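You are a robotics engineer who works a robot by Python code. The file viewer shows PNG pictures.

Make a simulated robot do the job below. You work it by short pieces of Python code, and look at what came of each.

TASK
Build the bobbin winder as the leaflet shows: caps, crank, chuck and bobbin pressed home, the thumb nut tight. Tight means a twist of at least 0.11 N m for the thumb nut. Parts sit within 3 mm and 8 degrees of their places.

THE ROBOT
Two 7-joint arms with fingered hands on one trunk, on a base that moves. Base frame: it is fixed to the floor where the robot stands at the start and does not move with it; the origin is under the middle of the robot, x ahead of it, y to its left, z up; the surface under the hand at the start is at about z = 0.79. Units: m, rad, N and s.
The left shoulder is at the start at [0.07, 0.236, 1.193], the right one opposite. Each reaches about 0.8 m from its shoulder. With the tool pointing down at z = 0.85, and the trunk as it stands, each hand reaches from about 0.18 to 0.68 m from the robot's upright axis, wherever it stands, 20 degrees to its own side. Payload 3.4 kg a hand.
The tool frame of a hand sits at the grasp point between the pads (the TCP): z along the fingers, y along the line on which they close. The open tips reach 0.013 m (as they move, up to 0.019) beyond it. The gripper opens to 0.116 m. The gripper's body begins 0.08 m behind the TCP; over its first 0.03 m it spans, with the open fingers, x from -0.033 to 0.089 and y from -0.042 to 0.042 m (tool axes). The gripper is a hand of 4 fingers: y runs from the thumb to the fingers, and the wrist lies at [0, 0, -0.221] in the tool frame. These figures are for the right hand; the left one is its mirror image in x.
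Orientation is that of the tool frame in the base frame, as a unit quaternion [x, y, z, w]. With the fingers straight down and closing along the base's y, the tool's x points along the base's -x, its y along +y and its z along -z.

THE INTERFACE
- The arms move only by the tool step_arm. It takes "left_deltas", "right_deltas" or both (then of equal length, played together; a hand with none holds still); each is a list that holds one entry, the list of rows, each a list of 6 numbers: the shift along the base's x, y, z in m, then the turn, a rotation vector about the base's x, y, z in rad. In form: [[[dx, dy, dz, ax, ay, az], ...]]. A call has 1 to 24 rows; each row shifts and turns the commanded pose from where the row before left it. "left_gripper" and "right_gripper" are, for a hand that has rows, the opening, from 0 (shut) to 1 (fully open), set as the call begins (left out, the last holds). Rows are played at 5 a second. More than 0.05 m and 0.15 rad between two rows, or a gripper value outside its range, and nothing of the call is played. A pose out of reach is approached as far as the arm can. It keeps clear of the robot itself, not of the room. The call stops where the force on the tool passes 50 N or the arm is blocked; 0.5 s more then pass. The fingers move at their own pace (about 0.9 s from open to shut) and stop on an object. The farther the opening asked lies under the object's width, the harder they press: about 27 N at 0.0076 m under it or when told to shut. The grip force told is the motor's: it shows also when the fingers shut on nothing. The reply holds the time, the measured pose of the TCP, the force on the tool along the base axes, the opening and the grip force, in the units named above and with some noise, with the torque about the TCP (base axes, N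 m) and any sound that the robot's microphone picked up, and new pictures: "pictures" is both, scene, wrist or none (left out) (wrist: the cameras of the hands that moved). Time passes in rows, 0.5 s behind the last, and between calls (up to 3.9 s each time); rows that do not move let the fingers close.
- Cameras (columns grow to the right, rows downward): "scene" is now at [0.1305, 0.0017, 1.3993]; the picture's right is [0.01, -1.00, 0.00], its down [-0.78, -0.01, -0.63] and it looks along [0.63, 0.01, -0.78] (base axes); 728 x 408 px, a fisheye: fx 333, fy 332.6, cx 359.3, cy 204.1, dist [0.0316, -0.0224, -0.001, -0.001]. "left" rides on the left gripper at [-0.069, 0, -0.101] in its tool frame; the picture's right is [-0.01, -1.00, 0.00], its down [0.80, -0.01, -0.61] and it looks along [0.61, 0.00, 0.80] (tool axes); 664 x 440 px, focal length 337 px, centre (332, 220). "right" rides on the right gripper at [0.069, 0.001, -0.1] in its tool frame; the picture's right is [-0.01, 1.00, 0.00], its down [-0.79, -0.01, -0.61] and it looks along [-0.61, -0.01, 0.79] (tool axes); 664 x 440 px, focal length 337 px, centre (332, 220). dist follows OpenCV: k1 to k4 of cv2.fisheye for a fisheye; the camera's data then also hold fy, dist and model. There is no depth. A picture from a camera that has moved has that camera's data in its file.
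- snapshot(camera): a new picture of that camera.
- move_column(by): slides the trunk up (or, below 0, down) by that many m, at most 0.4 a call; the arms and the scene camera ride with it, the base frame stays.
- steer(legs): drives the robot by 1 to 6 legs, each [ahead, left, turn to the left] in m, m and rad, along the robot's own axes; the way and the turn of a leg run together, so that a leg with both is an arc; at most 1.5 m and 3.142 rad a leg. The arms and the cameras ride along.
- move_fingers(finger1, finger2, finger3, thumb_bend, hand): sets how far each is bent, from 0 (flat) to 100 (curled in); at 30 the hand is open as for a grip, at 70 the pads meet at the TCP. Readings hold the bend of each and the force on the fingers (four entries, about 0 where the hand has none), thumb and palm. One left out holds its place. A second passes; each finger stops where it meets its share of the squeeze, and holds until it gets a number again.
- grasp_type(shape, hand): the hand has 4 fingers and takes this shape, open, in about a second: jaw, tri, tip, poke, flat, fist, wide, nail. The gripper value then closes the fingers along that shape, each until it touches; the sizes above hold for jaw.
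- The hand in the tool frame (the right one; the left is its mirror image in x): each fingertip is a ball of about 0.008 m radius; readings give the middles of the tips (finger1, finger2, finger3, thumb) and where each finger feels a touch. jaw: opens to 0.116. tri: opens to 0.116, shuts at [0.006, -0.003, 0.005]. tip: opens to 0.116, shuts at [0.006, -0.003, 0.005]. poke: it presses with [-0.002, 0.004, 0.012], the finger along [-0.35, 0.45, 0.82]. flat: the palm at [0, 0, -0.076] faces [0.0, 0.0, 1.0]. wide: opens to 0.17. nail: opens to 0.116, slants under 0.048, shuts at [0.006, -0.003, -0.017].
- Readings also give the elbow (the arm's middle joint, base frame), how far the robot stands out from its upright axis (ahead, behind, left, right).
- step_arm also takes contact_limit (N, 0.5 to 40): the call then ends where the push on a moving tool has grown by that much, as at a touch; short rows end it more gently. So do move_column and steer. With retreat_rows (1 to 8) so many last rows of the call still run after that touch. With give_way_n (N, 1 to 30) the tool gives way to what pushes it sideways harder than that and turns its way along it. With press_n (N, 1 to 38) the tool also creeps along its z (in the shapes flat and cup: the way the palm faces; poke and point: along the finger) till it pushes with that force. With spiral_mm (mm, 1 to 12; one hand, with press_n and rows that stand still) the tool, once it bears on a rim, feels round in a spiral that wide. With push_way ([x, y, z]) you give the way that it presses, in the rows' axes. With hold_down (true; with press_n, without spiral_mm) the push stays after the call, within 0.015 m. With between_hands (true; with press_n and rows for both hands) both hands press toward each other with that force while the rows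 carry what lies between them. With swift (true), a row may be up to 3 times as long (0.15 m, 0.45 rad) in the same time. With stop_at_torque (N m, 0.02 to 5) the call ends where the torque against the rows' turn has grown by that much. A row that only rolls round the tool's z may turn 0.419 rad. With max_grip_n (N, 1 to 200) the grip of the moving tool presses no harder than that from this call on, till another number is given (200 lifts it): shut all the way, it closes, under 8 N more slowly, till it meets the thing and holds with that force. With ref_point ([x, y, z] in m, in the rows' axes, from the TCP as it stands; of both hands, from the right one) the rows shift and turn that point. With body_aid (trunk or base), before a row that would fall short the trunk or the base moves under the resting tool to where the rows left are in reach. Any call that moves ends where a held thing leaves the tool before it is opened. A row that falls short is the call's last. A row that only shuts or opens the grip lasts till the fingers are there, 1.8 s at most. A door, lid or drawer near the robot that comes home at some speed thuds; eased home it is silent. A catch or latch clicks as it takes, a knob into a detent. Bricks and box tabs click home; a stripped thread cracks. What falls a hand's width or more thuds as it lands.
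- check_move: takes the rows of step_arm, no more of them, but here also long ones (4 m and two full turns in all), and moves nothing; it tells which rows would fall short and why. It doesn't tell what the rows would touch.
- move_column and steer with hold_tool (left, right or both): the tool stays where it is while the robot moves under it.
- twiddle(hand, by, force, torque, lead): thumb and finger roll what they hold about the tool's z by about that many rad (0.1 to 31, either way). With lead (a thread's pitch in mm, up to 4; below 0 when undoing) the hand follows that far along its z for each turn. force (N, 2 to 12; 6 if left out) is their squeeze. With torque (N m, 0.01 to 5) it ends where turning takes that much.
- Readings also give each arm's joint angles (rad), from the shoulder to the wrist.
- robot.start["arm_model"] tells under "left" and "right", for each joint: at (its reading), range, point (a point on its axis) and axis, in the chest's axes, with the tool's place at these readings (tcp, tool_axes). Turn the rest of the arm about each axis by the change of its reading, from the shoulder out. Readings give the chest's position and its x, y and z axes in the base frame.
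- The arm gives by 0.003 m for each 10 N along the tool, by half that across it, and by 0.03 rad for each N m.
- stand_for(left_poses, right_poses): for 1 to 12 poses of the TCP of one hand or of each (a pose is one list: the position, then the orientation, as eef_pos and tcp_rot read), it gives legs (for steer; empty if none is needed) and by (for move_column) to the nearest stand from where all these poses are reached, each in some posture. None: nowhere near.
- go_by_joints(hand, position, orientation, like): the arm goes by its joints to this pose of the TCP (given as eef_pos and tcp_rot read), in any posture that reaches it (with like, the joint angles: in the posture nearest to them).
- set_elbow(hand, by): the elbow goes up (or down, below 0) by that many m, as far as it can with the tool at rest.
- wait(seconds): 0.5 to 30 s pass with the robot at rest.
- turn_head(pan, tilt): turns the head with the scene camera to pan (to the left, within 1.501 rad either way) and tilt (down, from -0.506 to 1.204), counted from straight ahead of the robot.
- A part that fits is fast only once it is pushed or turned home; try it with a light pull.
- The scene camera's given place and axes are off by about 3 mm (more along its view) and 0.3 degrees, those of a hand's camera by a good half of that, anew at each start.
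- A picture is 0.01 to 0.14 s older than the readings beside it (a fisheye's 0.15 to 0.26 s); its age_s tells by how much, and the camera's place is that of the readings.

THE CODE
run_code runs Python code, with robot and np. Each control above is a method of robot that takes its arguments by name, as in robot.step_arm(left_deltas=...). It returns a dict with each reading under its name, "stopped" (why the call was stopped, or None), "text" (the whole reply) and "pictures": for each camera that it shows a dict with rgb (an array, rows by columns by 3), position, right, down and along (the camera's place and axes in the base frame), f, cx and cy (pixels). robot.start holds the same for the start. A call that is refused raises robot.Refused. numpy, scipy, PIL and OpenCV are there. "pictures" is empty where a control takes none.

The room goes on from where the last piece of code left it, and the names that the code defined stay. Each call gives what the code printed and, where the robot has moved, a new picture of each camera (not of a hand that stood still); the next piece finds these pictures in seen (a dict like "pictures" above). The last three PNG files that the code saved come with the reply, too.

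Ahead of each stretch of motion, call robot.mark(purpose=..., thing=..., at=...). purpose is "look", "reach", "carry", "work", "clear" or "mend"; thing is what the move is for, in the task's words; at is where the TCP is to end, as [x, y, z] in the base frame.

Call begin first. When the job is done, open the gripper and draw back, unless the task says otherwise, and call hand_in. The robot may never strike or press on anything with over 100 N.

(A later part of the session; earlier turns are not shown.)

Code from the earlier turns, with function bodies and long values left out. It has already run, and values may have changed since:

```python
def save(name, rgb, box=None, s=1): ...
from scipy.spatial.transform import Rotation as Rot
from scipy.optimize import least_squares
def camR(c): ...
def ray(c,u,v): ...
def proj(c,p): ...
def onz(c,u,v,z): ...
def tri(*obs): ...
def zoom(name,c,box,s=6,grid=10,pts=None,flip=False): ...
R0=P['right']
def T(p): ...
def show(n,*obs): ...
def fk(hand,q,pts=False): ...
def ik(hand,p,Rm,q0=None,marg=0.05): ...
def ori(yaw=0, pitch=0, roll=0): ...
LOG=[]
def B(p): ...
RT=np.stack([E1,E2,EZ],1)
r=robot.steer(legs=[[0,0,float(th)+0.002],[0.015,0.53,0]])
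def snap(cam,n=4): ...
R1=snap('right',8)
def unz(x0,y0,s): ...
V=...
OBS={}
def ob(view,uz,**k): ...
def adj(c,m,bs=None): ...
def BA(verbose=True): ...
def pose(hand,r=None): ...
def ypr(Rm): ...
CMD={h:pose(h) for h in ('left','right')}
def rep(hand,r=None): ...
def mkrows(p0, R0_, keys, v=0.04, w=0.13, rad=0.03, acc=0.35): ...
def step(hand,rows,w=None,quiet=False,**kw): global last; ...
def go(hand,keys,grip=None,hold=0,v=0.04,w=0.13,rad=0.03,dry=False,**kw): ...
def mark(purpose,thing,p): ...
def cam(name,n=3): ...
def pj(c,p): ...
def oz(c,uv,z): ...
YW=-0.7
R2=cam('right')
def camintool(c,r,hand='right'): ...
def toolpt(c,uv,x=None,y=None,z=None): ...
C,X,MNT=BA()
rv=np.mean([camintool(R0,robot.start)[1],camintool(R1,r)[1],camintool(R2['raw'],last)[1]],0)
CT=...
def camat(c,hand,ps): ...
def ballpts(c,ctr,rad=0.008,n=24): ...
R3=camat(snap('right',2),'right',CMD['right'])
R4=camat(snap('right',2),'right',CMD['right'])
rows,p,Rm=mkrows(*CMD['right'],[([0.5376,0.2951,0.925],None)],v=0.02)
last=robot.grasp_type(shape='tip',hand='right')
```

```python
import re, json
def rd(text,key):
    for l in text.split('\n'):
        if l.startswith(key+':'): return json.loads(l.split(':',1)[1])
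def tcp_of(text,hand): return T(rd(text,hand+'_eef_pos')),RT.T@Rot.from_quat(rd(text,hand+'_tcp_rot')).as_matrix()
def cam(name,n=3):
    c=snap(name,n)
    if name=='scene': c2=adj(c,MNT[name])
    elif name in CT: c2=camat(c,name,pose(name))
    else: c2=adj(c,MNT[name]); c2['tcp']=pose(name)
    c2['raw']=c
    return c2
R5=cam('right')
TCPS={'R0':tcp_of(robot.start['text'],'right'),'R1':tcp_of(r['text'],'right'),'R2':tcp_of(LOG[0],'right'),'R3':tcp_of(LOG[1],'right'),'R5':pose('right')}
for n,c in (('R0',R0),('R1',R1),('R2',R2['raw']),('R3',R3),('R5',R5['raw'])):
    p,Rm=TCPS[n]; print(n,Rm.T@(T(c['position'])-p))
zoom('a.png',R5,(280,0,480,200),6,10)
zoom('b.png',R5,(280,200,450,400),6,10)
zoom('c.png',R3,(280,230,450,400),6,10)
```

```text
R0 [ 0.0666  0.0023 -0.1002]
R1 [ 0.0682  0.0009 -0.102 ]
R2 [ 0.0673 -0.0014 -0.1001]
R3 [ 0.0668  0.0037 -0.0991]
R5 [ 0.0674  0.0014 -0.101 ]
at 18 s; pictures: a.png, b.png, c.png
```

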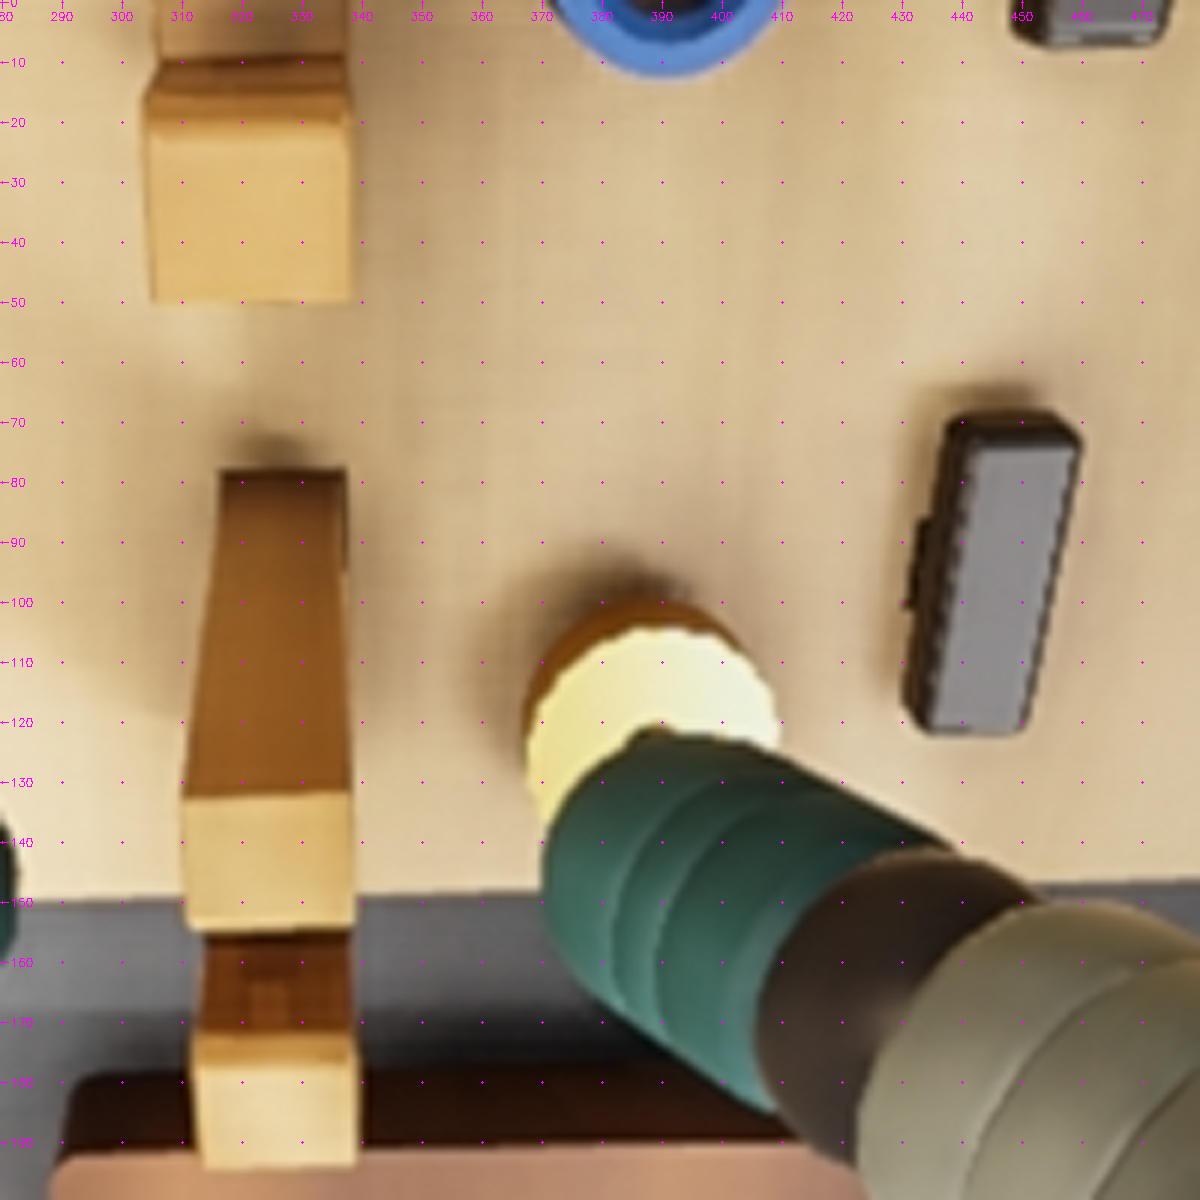

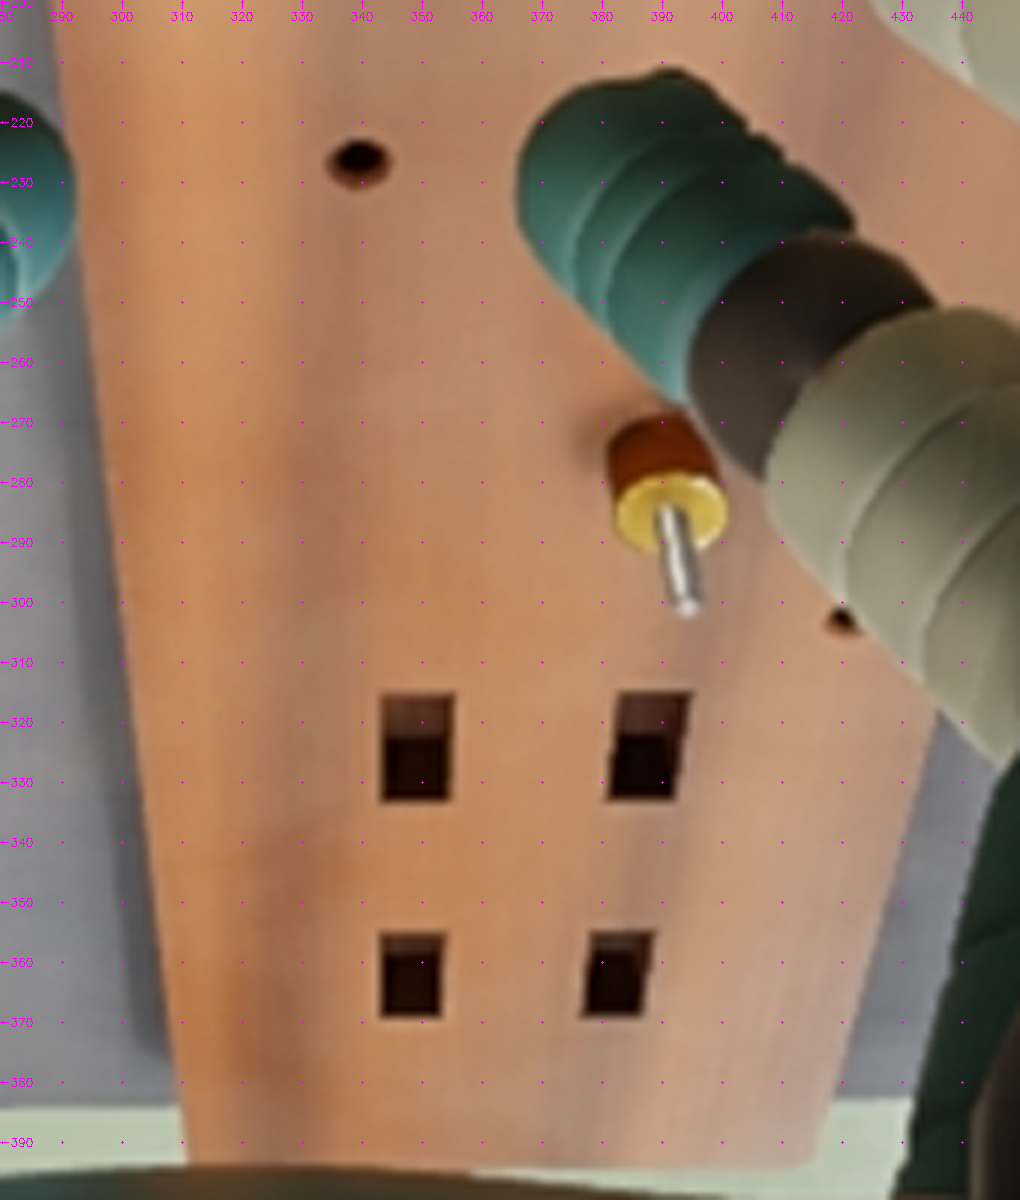

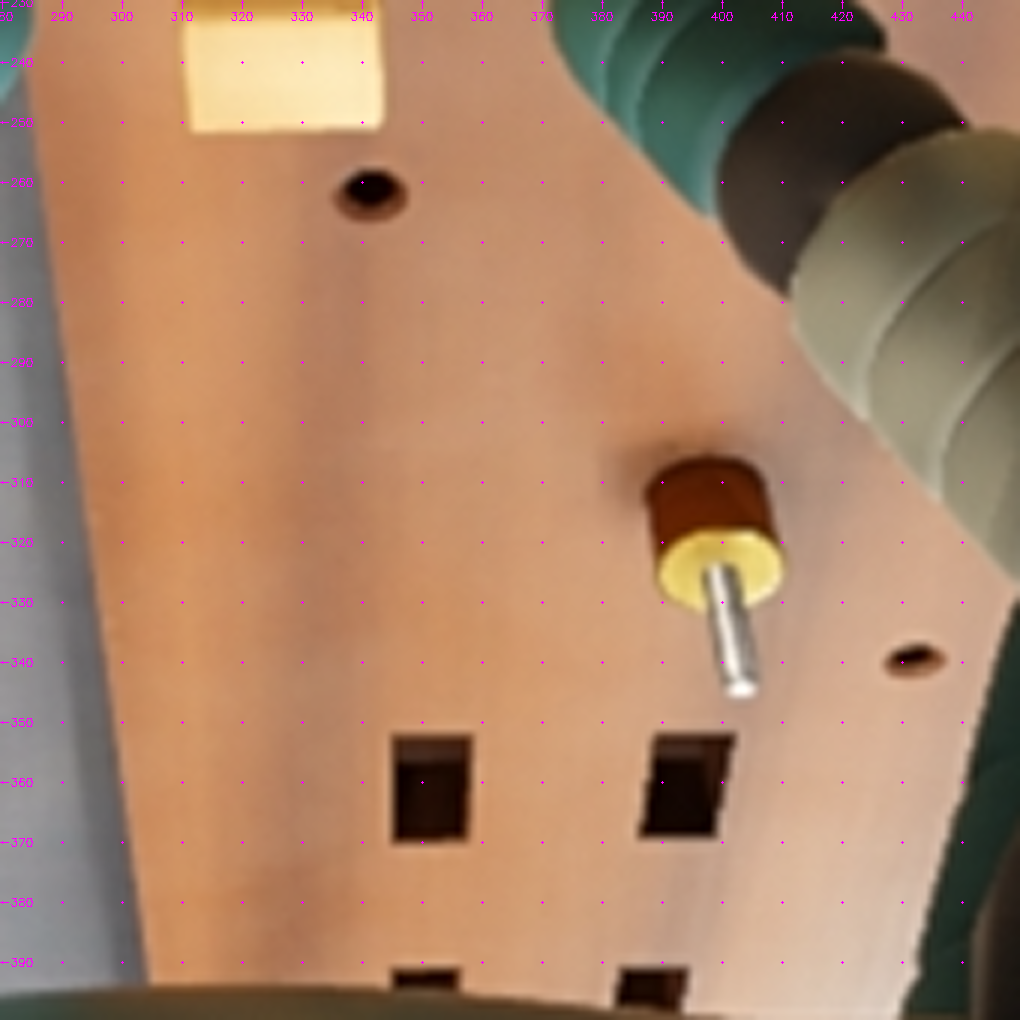

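```python
ob('R5',unz(280,200,6),bh=(359,164),fh=(843,620),studc=(671,513),s4pm=(617,692),s4mm=(693,691),s4mp=(677,799),s4pp=(606,801),s2pm=(588,933),s2mm=(656,931),s2mp=(643,1016),s2pp=(580,1017),
  s3pm=(381,695),s3mm=(457,693),s3mp=(451,802),s3pp=(380,803),s1pm=(380,934),s1mm=(446,933),s1mp=(441,1018),s1pp=(379,1019),studt=(687,608))
ob('R5',unz(280,0,6),p2pp=(152,303),p2mp=(352,301),cap1=(941,590))
ob('R3',unz(280,230,6),bh=(371,196),fh=(915,660),studc=(721,570),studt=(741,688),s4pm=(655,735),s4mm=(737,733),s4mp=(718,836),s4pp=(640,837),s3pm=(392,737),s3mm=(474,736),s3mp=(468,840),s3pp=(392,841))
ob('R3',unz(230,20,4),p1pm=(305,645),p1mm=(457,643),p2pp=(274,242),p2mp=(455,239))
ob('R3',unz(280,230,6),p1pp=(190,131),p1mp=(386,129))
ob('R2',unz(280,200,6),studt=(699,597))
CT0=[np.array([0.069,0.001,-0.100]),Rot.from_rotvec(rv).as_matrix()]
def nomcam(c,ps):
    p,Rm=ps; c=dict(c); c['position']=RT@(p+Rm@CT0[0]); c['right'],c['down'],c['along']=(RT@Rm@CT0[1]).T; return c
for n,c in (('R0',R0),('R1',R1),('R2',R2),('R3',R3),('R5',R5)): V[n]=(nomcam(c,TCPS[n]),'right',0 if n=='R0' else 1)
def BA(verbose=True):
    names=[n for n in OBS if len(OBS[n])>=2]; vs=list(V)
    X0=np.array([tri(*[(V[v][0],*uv) for v,uv in OBS[n].items()])[0] for n in names])
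    ci={'scene':0,'right':1,'left':2}
    def cams(x):
        return {v:adj(V[v][0],x[6*ci[V[v][1]]:6*ci[V[v][1]]+6]+x[21+6*i:27+6*i],x[18:21] if V[v][2]==0 else None) for i,v in enumerate(vs)}
    n0=21+6*len(vs)
    sig=np.r_[[.002,.002,.004,.005,.005,.005],[.0015,.0015,.002,.003,.003,.003]*2,[.003,.003,.004],np.concatenate([[.0004]*3+[.0012]*3 if V[v][1]=='right' else [.001]*3+[.0015]*3 for v in vs])]
    idx={v:[i for i,n in enumerate(names) if v in OBS[n]] for v in vs}
    uv={v:np.array([OBS[names[i]][v] for i in idx[v]]) for v in vs}
    def f(x):
        C=cams(x); X=x[n0:].reshape(-1,3)
        return np.concatenate([x[:n0]/sig]+[((proj(C[v],X[idx[v]])-uv[v])/0.3).ravel() for v in vs if len(idx[v])])
    s=least_squares(f,np.r_[np.zeros(n0),X0.ravel()],loss='soft_l1',x_scale=.001)
    C=cams(s.x); X=dict(zip(names,s.x[n0:].reshape(-1,3)))
    print('mounts',s.x[:18].reshape(3,6),'base',s.x[18:21])
    for i,v in enumerate(vs): print(v,np.round(s.x[21+6*i:27+6*i]*1000,1))
    if verbose:
        for n in names: print(n,T(X[n]),np.round(max(np.abs(proj(C[v],X[n])-OBS[n][v]).max() for v in OBS[n]),1))
    m=s.x[6:12]; CT['right']=[CT0[0]+CT0[1]@m[:3],CT0[1]@Rot.from_rotvec(m[3:]).as_matrix()]; print(CT['right'][0])
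    return C,X,dict(scene=s.x[:6],right=s.x[6:12],left=s.x[12:18])
C,X,MNT=BA()
c=camat(R5,'right',TCPS['R5'])
for xy in [(183,799),(353,793),(360,1164),(200,1169)]: print(oz(c,unz(280,0,6)(*xy),0.8952))
pts=np.concatenate([ballpts(c,c['tcp'][0]+c['tcp'][1]@np.array(t),0.0078) for t in last['right_fingertips']])
zoom('a.png',c,(210,110,450,270),5,0,pts=pts)
```

```text
mounts [[ 0.0014  0.0019 -0.0009 -0.0006 -0.0019  0.0012]
 [ 0.0014  0.0012  0.0016  0.0004 -0.0008  0.0043]
 [ 0.      0.0012  0.0004 -0.0033 -0.0004  0.0001]] base [ 0.0005  0.0009 -0.001 ]
S0 [ 0.   0.2  0.   0.1 -0.1  0.1]
R0 [-0.   0.1  0.1  0.6 -0.2  0.1]
L0 [-0.2  0.6 -0.1 -0.6 -0.1  0.4]
S1 [ 0.2  0.1 -0.1 -0.1 -0.1  0. ]
R1 [ 0.1  0.   0.  -0.7  0.4  0.2]
L1 [ 0.2 -0.1  0.2  0.   0.  -0.3]
R2 [-0.5 -0.   0.1 -0.2 -0.5 -0.4]
R3 [ 0.4 -0.7 -0.4 -0.3 -0.1  0.7]
R5 [ 0.   0.7  0.2  0.8  0.3 -0.1]
p1mm [0.5324 0.2806 0.8939] 0.4
p1mp [0.5326 0.3104 0.894 ] 0.3
p1pp [0.5447 0.3104 0.8938] 0.4
p1pm [0.5442 0.2802 0.8944] 0.4
p2mm [0.5319 0.2208 0.894 ] 0.3
p2mp [0.5322 0.2504 0.8944] 0.2
p2pp [0.5439 0.2503 0.894 ] 0.9
p2pm [0.5435 0.2206 0.8947] 0.5
p3mm [0.6125 0.2801 0.893 ] 0.2
p3mp [0.6132 0.3094 0.8925] 0.1
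p3pp [0.6252 0.3092 0.8929] 0.3
p3pm [0.6243 0.2791 0.8937] 0.2
p4mm [0.6118 0.2195 0.8935] 0.3
p4mp [0.6121 0.2491 0.893 ] 0.1
p4pp [0.6236 0.2496 0.8938] 0.2
waxF [0.5711 0.1311 0.8637] 0.6
spB [0.5614 0.1704 0.8193] 0.7
disc1 [0.5355 0.0881 0.8185] 0.3
k4m [0.6113 0.2194 0.8156] 0.3
k3m [0.6125 0.2792 0.8141] 0.2
bh [0.5327 0.3874 0.8212] 0.1
bobT [0.6271 0.5701 0.8095] 0.2
bobH [0.6258 0.4606 0.8099] 0.0
cr1 [0.6144 0.4692 0.8088] 0.1
cr2 [0.6362 0.4686 0.8097] 0.3
cr3 [0.6157 0.5593 0.8073] 0.1
cr4 [0.6375 0.5589 0.8085] 0.4
matBL [0.6666 0.6729 0.7973] 0.5
spF [0.4935 0.1706 0.8198] 0.6
nut [0.502  0.3047 0.8279] 0.2
chuck [0.5075 0.2342 0.8482] 0.5
cap1 [0.4685 0.2911 0.8231] 9.4
studc [0.4903 0.4418 0.8327] 0.5
spool [0.4011 0.2163 0.8655] 0.4
disc2 [0.4378 0.1615 0.8192] 0.1
felt [0.3424 0.0973 0.8196] 0.2
pin [0.412  0.1721 0.8872] 0.2
guide [0.4113 0.1122 0.8697] 0.3
btn1 [0.3509 0.2421 0.8223] 0.2
btn2 [0.3502 0.1919 0.8224] 0.1
btn3 [0.3496 0.1493 0.8221] 0.3
guideb [0.4103 0.1122 0.8166] 0.4
s2pp [0.494  0.5959 0.8206] 0.3
s2pm [0.494  0.566  0.8212] 0.3
s2mm [0.4821 0.5659 0.8211] 0.3
s2mp [0.4822 0.5958 0.8207] 0.1
s4pp [0.4932 0.5264 0.8208] 0.2
s4pm [0.4931 0.4967 0.8213] 0.3
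s4mm [0.4812 0.4968 0.8212] 0.3
s4mp [0.4812 0.5263 0.8208] 0.3
fh [0.4583 0.4805 0.8206] 0.8
s3pm [0.531  0.4961 0.8213] 0.1
s3mm [0.5191 0.496  0.8215] 0.3
s3mp [0.5195 0.5263 0.8207] 0.2
s3pp [0.5313 0.5261 0.8207] 0.1
s1pm [0.5318 0.5662 0.8208] 0.2
s1mm [0.5199 0.566  0.8211] 0.1
s1mp [0.5205 0.5959 0.8204] 0.1
s1pp [0.5324 0.5956 0.8206] 0.4
studt [0.4903 0.4432 0.8481] 0.1
[ 0.0671  0.0024 -0.0994]
[0.5441 0.2796 0.8952]
[0.5327 0.2795 0.8952]
[0.5328 0.3089 0.8952]
[0.5449 0.309  0.8952]
at 18 s; pictures: a.png
```

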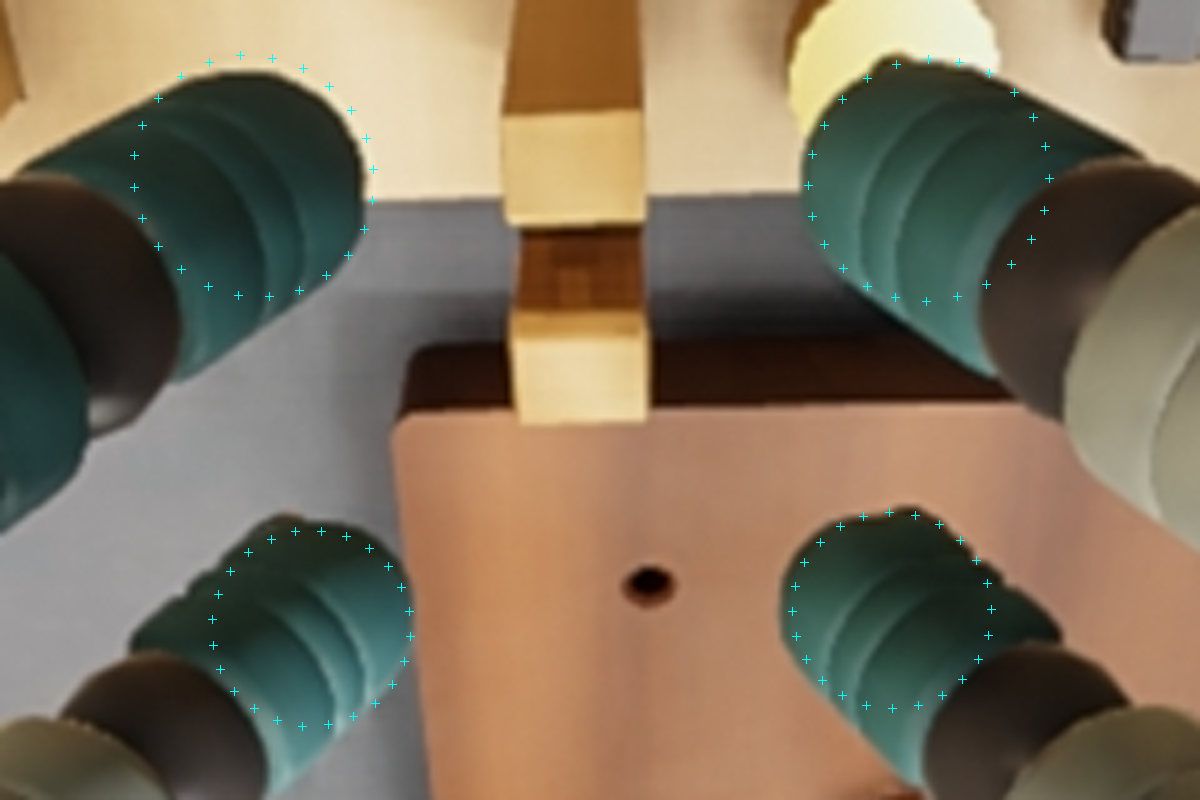

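```python
del OBS['cap1']['R5']
def go(hand,keys,grip=None,hold=0,v=0.04,w=0.13,rad=0.03,dry=False,pre=0,**kw):
    rows,p,Rm=mkrows(*pose(hand),keys,v,w,rad)
    rows=np.r_[np.zeros((pre,6)),rows,np.zeros((hold,6))]
    if dry:
        print(len(rows),robot.check_move(**{hand+'_deltas':[rows[:24].tolist()]})['text']); return rows
    for i in range(0,len(rows),24):
        r=step(hand,rows[i:i+24],grip,**kw)
        if r['stopped']: break
    CMD[hand]=(p,Rm)
    return r
def tcpfor(pinch,Rm,off=(0.019,0,0.0045)): return np.array(pinch,float)-Rm@np.array(off)
def touch(hand='right'): print(last[hand+'_fingertips'],[l for l in last['text'].split('\n') if l.startswith(hand+'_touch')])
Rm=ori(90+YW); tg=tcpfor([0.5385,0.2953,0.870],Rm); print(tg)
go('right',[(tg+[0,0,0.025],Rm),(tg,Rm)],v=0.025)
step('right',np.zeros((1,6)),0.0,max_grip_n=16); touch()
R6=cam('right'); zoom('a.png',R6,(230,0,430,260),4,20)
```

```text
[0.5387 0.3143 0.8745]
t=19.4 right p=[0.5392 0.3139 0.875 ] ypr=[89.6 -0.4  0.3] F=[ 0.2 -0.4 -0.3] Tq=[-0.    0.01  0.  ] w=0.031 g=0.0 ff=[0.0, 0.1, 0.0, 0.0, 0.1, 0.0] stop=None ["right joints allow a turn about the tool's z of: [2.269, -3.665]"]
t=21.0 right p=[0.5393 0.3139 0.875 ] ypr=[89.6 -0.2  0.3] F=[-0.4  0.2 -1.3] Tq=[-0.02  0.04  0.05] w=0.0076 g=13.7 ff=[0.8, 0.1, 0.1, 0.0, 0.7, 0.0] stop=None ["right joints allow a turn about the tool's z of: [2.269, -3.665]"]
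[[0.0189, 0.0123, 0.004], [-0.0185, 0.0052, 0.0041], [-0.0189, -0.0101, 0.0044], [0.0192, -0.0145, 0.0048]] ['right_touch: [[0.019, 0.0047, 0.0039], -, -, [0.0187, -0.0067, 0.0051]]']
at 21 s; pictures: scene, right, a.png
```

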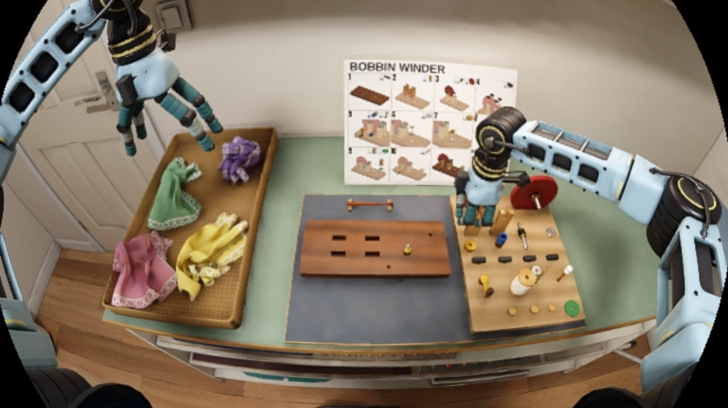

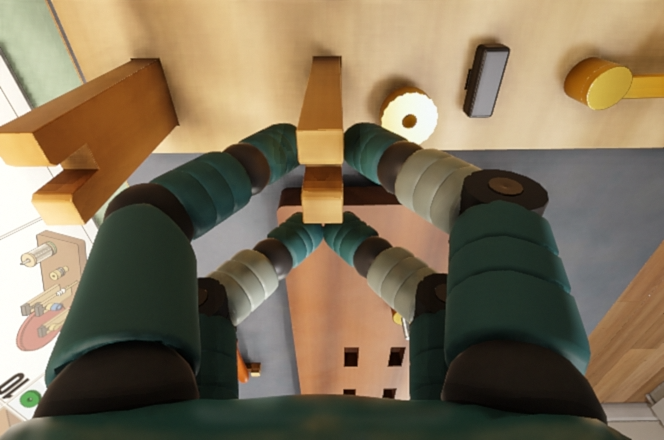

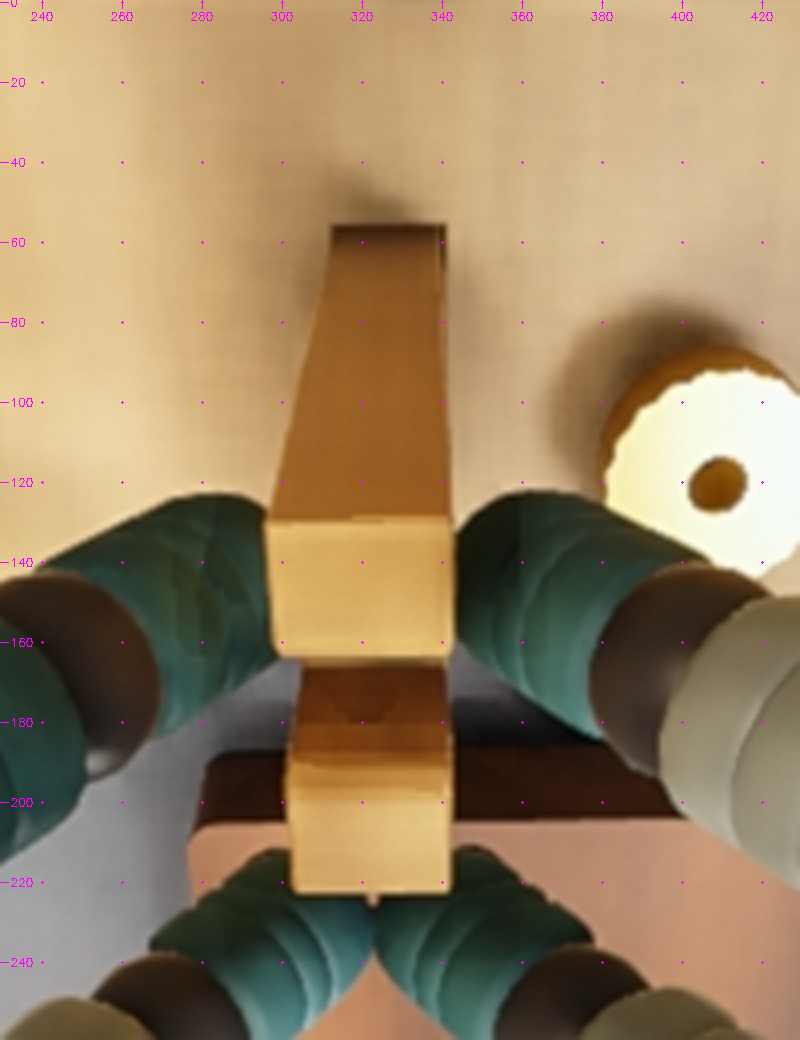

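```python
mark("carry","post",[0.488,0.60,0.875])
p,Rm=pose('right')
go('right',[(p+[0,0,0.035],None)],v=0.012,pre=2); touch()
R7=cam('right'); zoom('a.png',R7,(230,0,430,260),4,20)
```

```text
t=23.0 right p=[0.5385 0.3149 0.9105] ypr=[89.6 -0.2  0.3] F=[ 0.4  0.7 -0.1] Tq=[-0.01 -0.02 -0.01] w=0.0081 g=16.2 ff=[14.2, 0.0, 0.0, 0.0, 14.2, 0.0] stop=None ["right joints allow a turn about the tool's z of: [2.094, -3.665]"]
[[0.0193, 0.0107, 0.0039], [-0.0186, 0.0038, 0.0033], [-0.0194, -0.0071, 0.0031], [0.0189, -0.0112, 0.0031]] ['right_touch: [[0.0189, 0.0053, 0.0039], -, -, [0.0194, -0.0059, 0.0026]]']
at 23 s; pictures: scene, right, a.png
```

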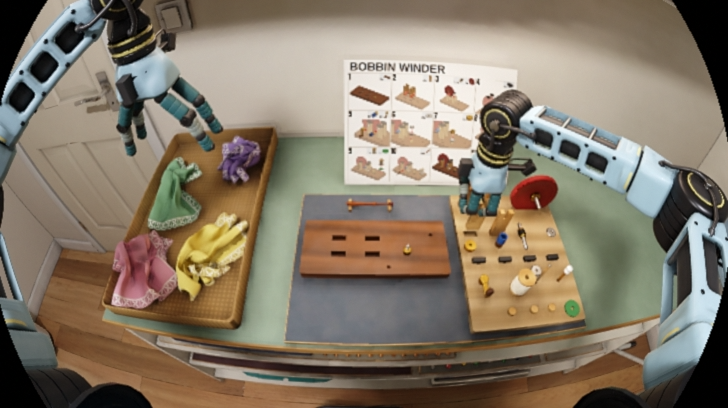

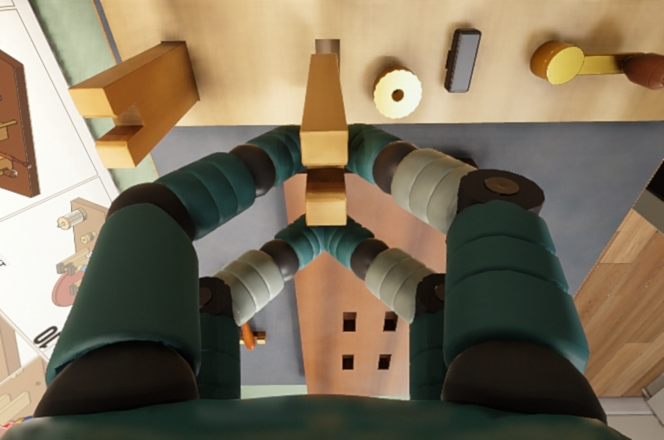

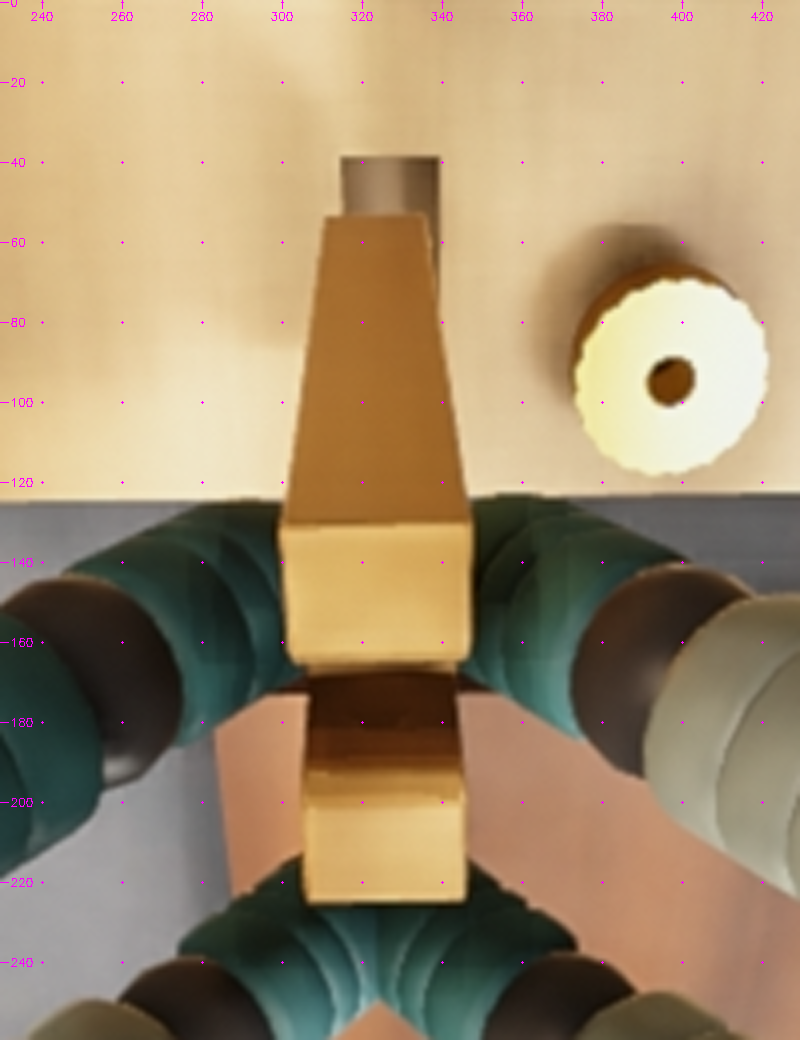

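```python
from scipy.ndimage import map_coordinates, gaussian_filter
def edgefind(img,P0,Nn,rng):
    s=np.arange(-rng-1,rng+1.01,0.25)
    Tn=np.c_[-Nn[:,1],Nn[:,0]]
    prof=0
    for o in (-1,0,1):
        Q=P0[:,None,:]+s[None,:,None]*Nn[:,None,:]+o*Tn[:,None,:]
        prof=prof+np.stack([map_coordinates(img[...,k],[Q[...,1],Q[...,0]],order=3,prefilter=False,mode='nearest') for k in range(3)],-1)/3
    g=np.linalg.norm(prof[:,4:]-prof[:,:-4],axis=-1); ss=s[2:-2]
    i=np.clip(np.argmax(g*np.exp(-(ss/(2.0*rng))**2),1),1,len(ss)-2); k=np.arange(len(i))
    den=g[k,i-1]-2*g[k,i]+g[k,i+1]; d=np.where(den<-1e-6,.5*(g[k,i-1]-g[k,i+1])/np.minimum(den,-1e-6),0)
    return ss[i]+np.clip(d,-1,1)*.25,g[k,i]
def seg(a,b,n=8,t0=.12,t1=.88):
    t=np.linspace(t0,t1,n)[:,None]; a=np.array(a,float);b=np.array(b,float)
    return np.stack([a+(b-a)*t,a+(b-a)*(t+.002)],1)
def circ(ctr,r,a0=0,a1=360,n=24,ax=2):
    t=np.radians(np.linspace(a0,a1,n,endpoint=(a1-a0)<360)); i,j=[(1,2),(2,0),(0,1)][ax]
    o=np.zeros((n,2,3))
    for k,dt in enumerate((0,.002)): o[:,k,i]=r*np.cos(t+dt);o[:,k,j]=r*np.sin(t+dt)
    return o+np.array(ctr,float)
def fit(views,x0,sig,rngs=(4,2.5,1.5),gmin=5):
    # views: [(cam, fn(x)->(n,2,3) edge points with tangents, table frame)]
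    x0=np.array(x0,float);x=x0.copy();sig=np.array(sig,float)
    ims=[c['rgb'].astype(float) for c,_ in views]
    for rng in rngs:
        tg=[]
        for (c,fn),im in zip(views,ims):
            E=pj(c,fn(x)); t=E[:,1]-E[:,0]; t/=np.linalg.norm(t,axis=1)[:,None]+1e-12; Nn=np.c_[-t[:,1],t[:,0]]
            d,g=edgefind(im,E[:,0],Nn,rng); ok=(g>gmin)&(E[:,0,0]>2)&(E[:,0,1]>2)&(E[:,0,0]<im.shape[1]-3)&(E[:,0,1]<im.shape[0]-3)
            tg.append((E[:,0]+d[:,None]*Nn,Nn,ok))
        def f(y):
            return np.concatenate([(y-x0)/sig]+[(((pj(c,fn(y)[:,0])-q)*Nn).sum(1)*ok)/0.4 for (c,fn),(q,Nn,ok) in zip(views,tg)])
        s=least_squares(f,x,loss='soft_l1',x_scale=sig); x=s.x
    res=s.fun[len(x):]*0.4
    fit.pts=[q[ok] for q,Nn,ok in tg]; fit.model=[pj(c,fn(x)[:,0]) for c,fn in views]; fit.rms=np.sqrt((res**2).sum()/max(1,sum(t[2].sum() for t in tg)))
    fit.sd=np.sqrt(np.diag(np.linalg.pinv(s.jac.T@s.jac)))
    return x
def place(E,x): return E@Rot.from_rotvec(x[3:6]).as_matrix().T+x[:3]
def ptsfit(c,P3,uv,x0,sig):
    x0=np.array(x0,float)
    s=least_squares(lambda x:np.r_[(x-x0)/sig,((pj(c,P3(x))-uv)/.4).ravel()],x0,x_scale=sig); ptsfit.res=np.round(s.fun[len(x0):]*.4,1); return s.x
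PW,PT=0.0297/2,0.0117/2
def post90(x):
    L=x[6]; t=x[7] if len(x)>7 else PT
    return place(np.concatenate([seg([-t,-PW,0],[t,-PW,0]),seg([-t,PW,0],[t,PW,0]),seg([-t,-PW,-L],[t,-PW,-L]),
      seg([-t,-PW,0],[-t,-PW,-L],16,.3,.97),seg([t,-PW,0],[t,-PW,-L],16,.3,.97),
      seg([-t,-PW,0],[-t,-.006,0],4),seg([t,-PW,0],[t,-.006,0],4),seg([-t,PW,0],[-t,.006,0],4),seg([t,PW,0],[t,.006,0],4)]),x)
uz=unz(230,0,4)
uv=np.array([uz(*q) for q in [(281,524),(472,520),(467,902),(305,904),(323,216),(426,214)]])
x=ptsfit(R7,lambda x:place(np.array([[PT,-PW,0],[-PT,-PW,0],[-PT,PW,0],[PT,PW,0],[PT,-PW,-x[6]],[-PT,-PW,-x[6]]]),x),uv,[.538,.296,.93,0,0,0,.09],np.array([.002,.002,.002,.03,.03,.03,.01]));print(x,ptsfit.res)
x=fit([(R7,post90)],np.r_[x,PT],[.002,.002,.002,.03,.03,.03,.01,.0003]);print(x,fit.rms,fit.sd)
print('bottom',place(np.array([0,0,-x[6]]),x))
zoom('a.png',R7,(280,30,380,240),5,0,pts=fit.model[0])
S3=cam('scene',6); zoom('b.png',S3,(450,180,530,260),12,10,pts=pj(S3,place(np.array([[-PT,-PW,-x[6]],[-PT,PW,-x[6]]]),x)))
```

```text
[ 0.5384  0.2952  0.9309  0.0058 -0.0165 -0.011   0.0881] [-0.1 -0.1  0.   0.  -0.6 -0.1  0.6  0.2 -0.  -0.1  0.1  0. ]
[ 0.5385  0.2954  0.9306 -0.0093 -0.0089 -0.0073  0.0827  0.0059] 0.571687603307349 [0.     0.0002 0.0003 0.006  0.0015 0.004  0.0028 0.0001]
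bottom [0.5392 0.2946 0.8479]
at 23 s; pictures: a.png, b.png
```

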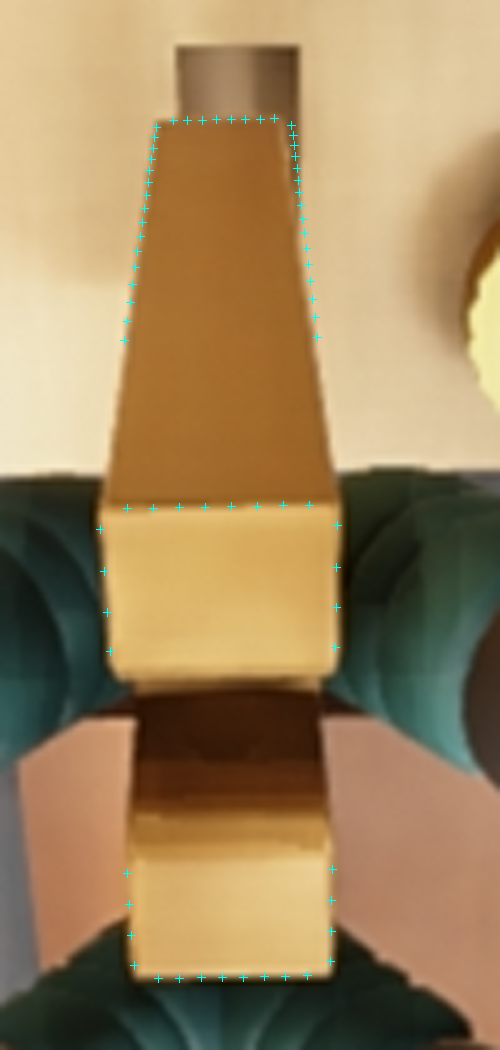

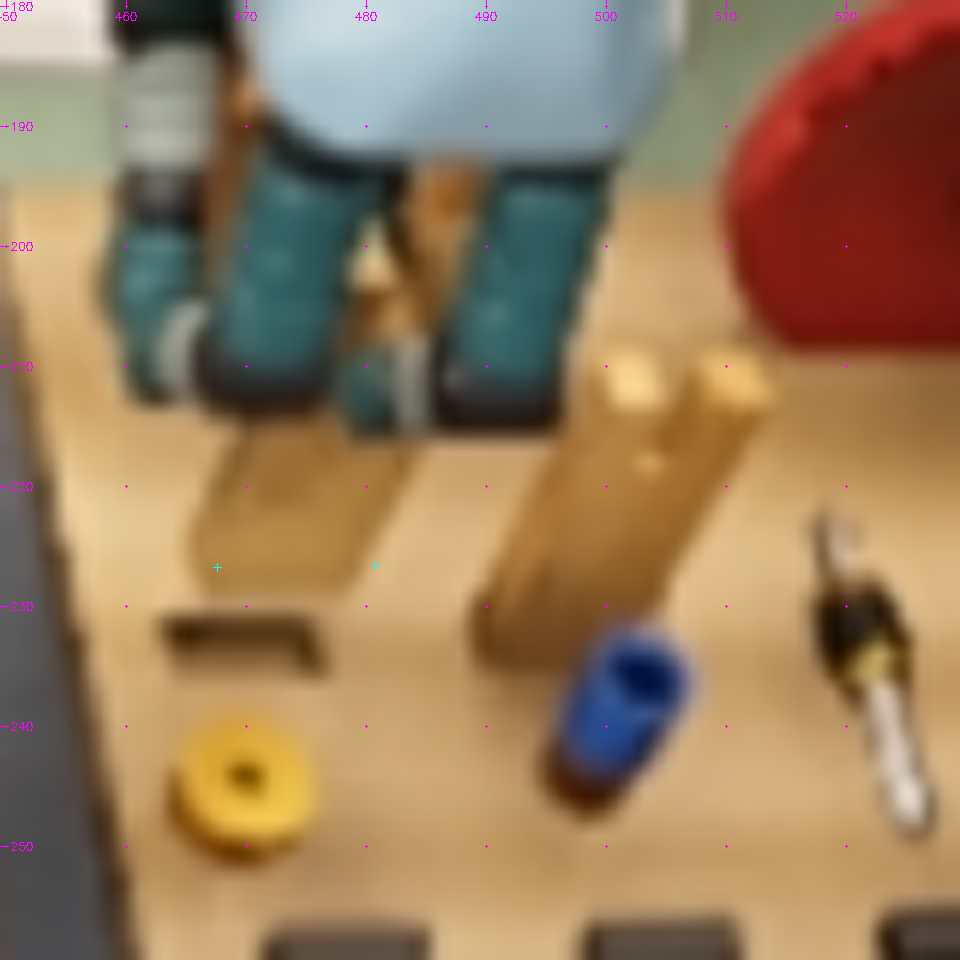

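```python
print(pj(S3,[[.5326,.295,z] for z in (.815,.835,.84,.845)]))
SL={n:np.mean([T(X[n+k]) for k in('pp','pm','mm','mp')],0) for n in('s1','s2','s3','s4')}; print(SL)
x=ptsfit(R7,lambda x:place(np.array([[PT,-PW,0],[-PT,-PW,0],[-PT,PW,0],[PT,PW,0],[PT,-PW,-x[6]],[-PT,-PW,-x[6]]]),x),uv,[.538,.296,.93,0,0,0,.09],np.array([.002,.002,.002,.03,.03,.03,.001]));print(x,ptsfit.res)
p,Rm=pose('right'); bot=place(np.array([0,0,-x[6]]),x); botT=Rm.T@(bot-p); print(bot,botT)
Rpost=Rot.from_rotvec(x[3:6]).as_matrix(); RpT=Rm.T@Rpost
Rgoal=Rot.from_euler('z',YW,degrees=True).as_matrix()
Rn=Rgoal@RpT.T; print(ypr(Rn))
tg=np.r_[SL['s2'][:2],0.827]-Rn@botT; print(tg)
go('right',[(p+[-0.004,0.05,0.022],None),(tg+[0.003,-0.03,0.035],Rn),(tg,Rn,0.02)])
R8=cam('right'); zoom('a.png',R8,(280,20,390,160),8,10)
L3=cam('left'); zoom('b.png',L3,(480,0,640,90),8,10)
```

```text
[[470.1499 235.6209]
 [472.5759 230.4454]
 [473.196  229.115 ]
 [473.8216 227.7694]]
{'s1': array([0.5261, 0.5809, 0.8207]), 's2': array([0.4881, 0.5809, 0.8209]), 's3': array([0.5252, 0.5111, 0.8211]), 's4': array([0.4872, 0.5115, 0.821 ])}
[ 0.5384  0.2952  0.9308  0.0091 -0.0166 -0.011   0.0898] [-0.  -0.2 -0.   0.  -0.6 -0.1  0.6  0.3  0.1 -0.1 -0.1  0. ]
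[0.5399 0.296  0.841 ] [ 0.0192 -0.0019  0.0694]
[89.5131 -1.1769 -0.2292]
[0.4878 0.6004 0.8963]
t=26.2 right p=[0.4893 0.6007 0.8962] ypr=[89.6 -0.8 -0.4] F=[-0.3 -0.3  0.5] Tq=[0.03 0.   0.  ] w=0.0078 g=15.4 ff=[14.4, 0.0, 0.0, 0.1, 14.4, 0.0] stop=None ["right joints allow a turn about the tool's z of: [1.745, -4.189]"]
at 26 s; pictures: scene, right, a.png, b.png
```

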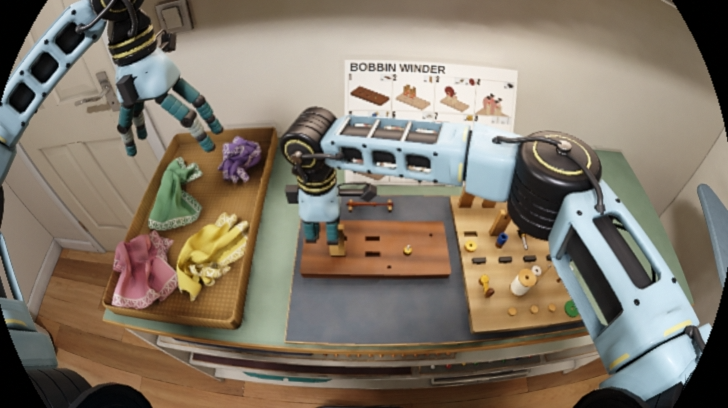

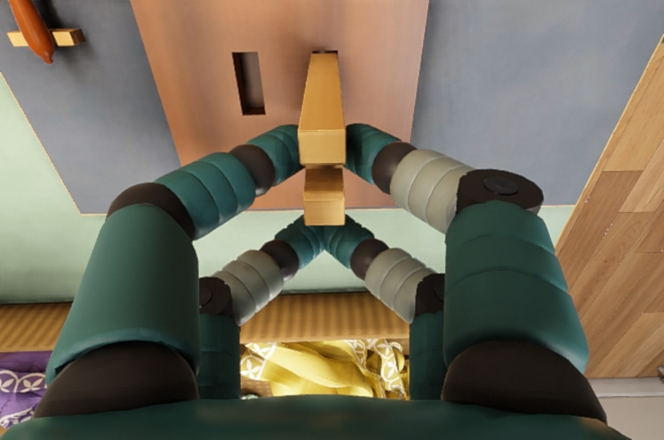

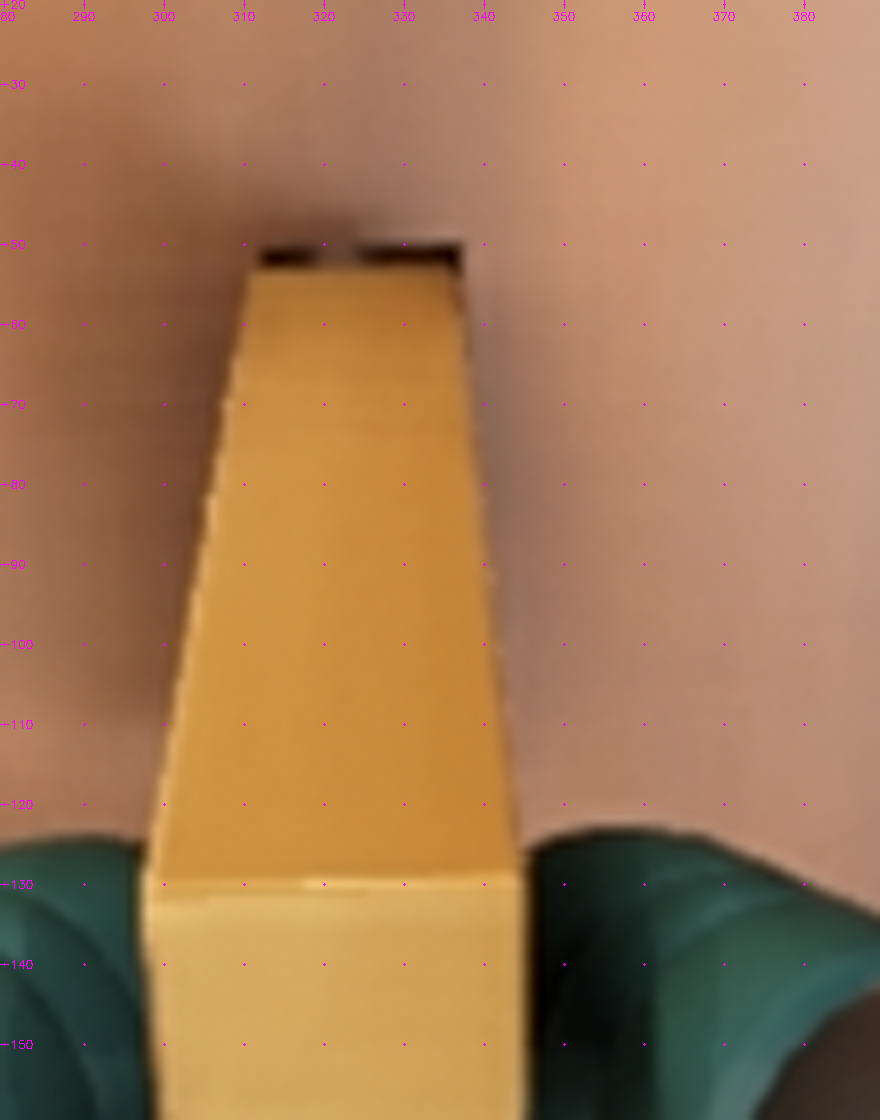

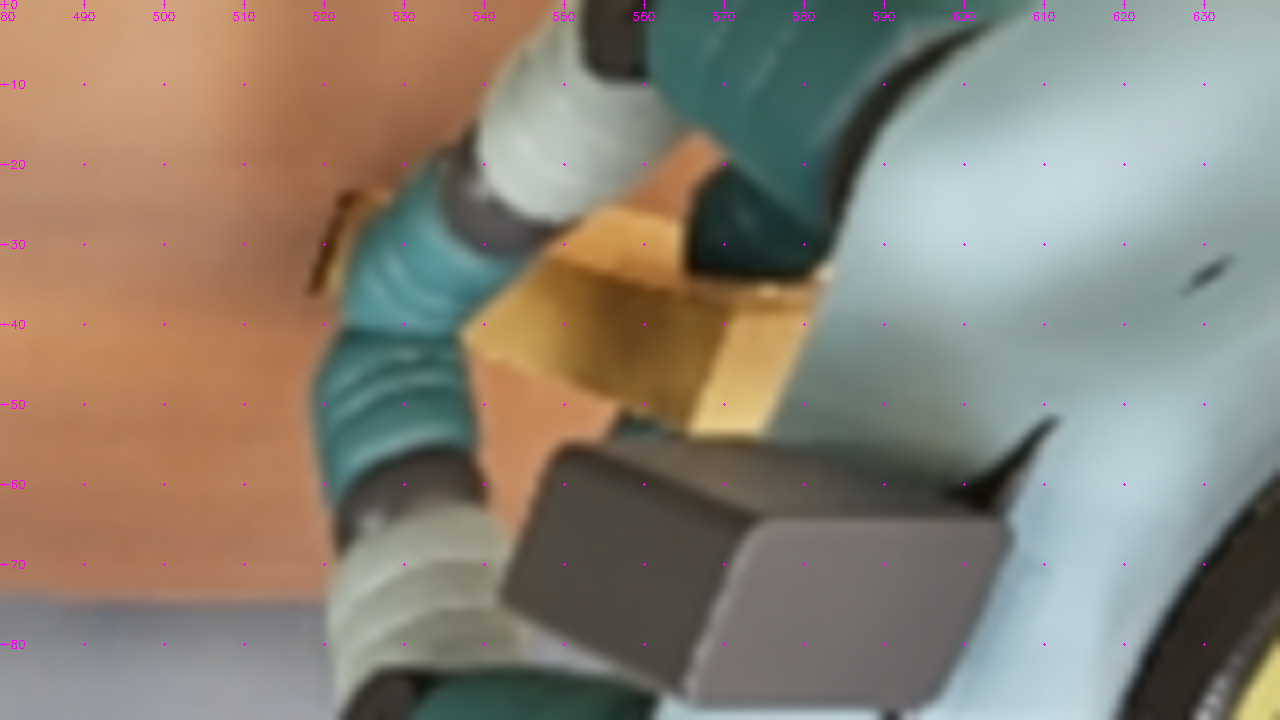

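```python
uz=unz(280,20,8)
print(oz(R8,uz(257,243),.821),oz(R8,uz(463,241),.821),oz(R8,uz(247,268),.8268),oz(R8,uz(448,265),.8268))
def rel(hand,ds,**kw):
    rows=np.array([np.r_[B(d[:3]),B(d[3:]) if len(d)>3 else np.zeros(3)] for d in ds]); return step(hand,rows,**kw)
mark("work","post",[0.4886,0.6007,0.875])
rel('right',[[-0.0007,0,-0.002]]+[[0,0,-0.003]]*9,contact_limit=6); touch()
R9=cam('right'); zoom('a.png',R9,(280,20,390,160),8,10)
```

```text
[0.4953 0.5657 0.821 ] [0.4832 0.5658 0.821 ] [0.4957 0.5659 0.8268] [0.4842 0.566  0.8268]
t=28.5 right p=[0.4884 0.5998 0.8796] ypr=[89.6 -0.9 -0.5] F=[-0.1 -0.4  1.3] Tq=[-0.03 -0.01  0.01] w=0.0081 g=15.5 ff=[15.8, 0.0, 0.1, 0.0, 15.7, 0.0] stop=stopped in row 9 (right hand): the force on the tool changed by as much as was asked; the commanded pose now lies on the row's line, as far along as the tool got ["right joints allow a turn about the tool's z of: [1.745, -4.189]", "stopped in row 9 (right hand): the force on the tool changed by as much as was asked; the commanded pose now lies on the row's line, as far along as the tool got"]
[[0.0196, 0.0107, 0.003], [-0.0186, 0.0038, 0.0033], [-0.0194, -0.0071, 0.0031], [0.0191, -0.012, 0.0033]] ['right_touch: [[0.0192, 0.005, 0.0049], -, -, [0.0187, -0.0075, 0.004]]']
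at 29 s; pictures: scene, right, a.png
```

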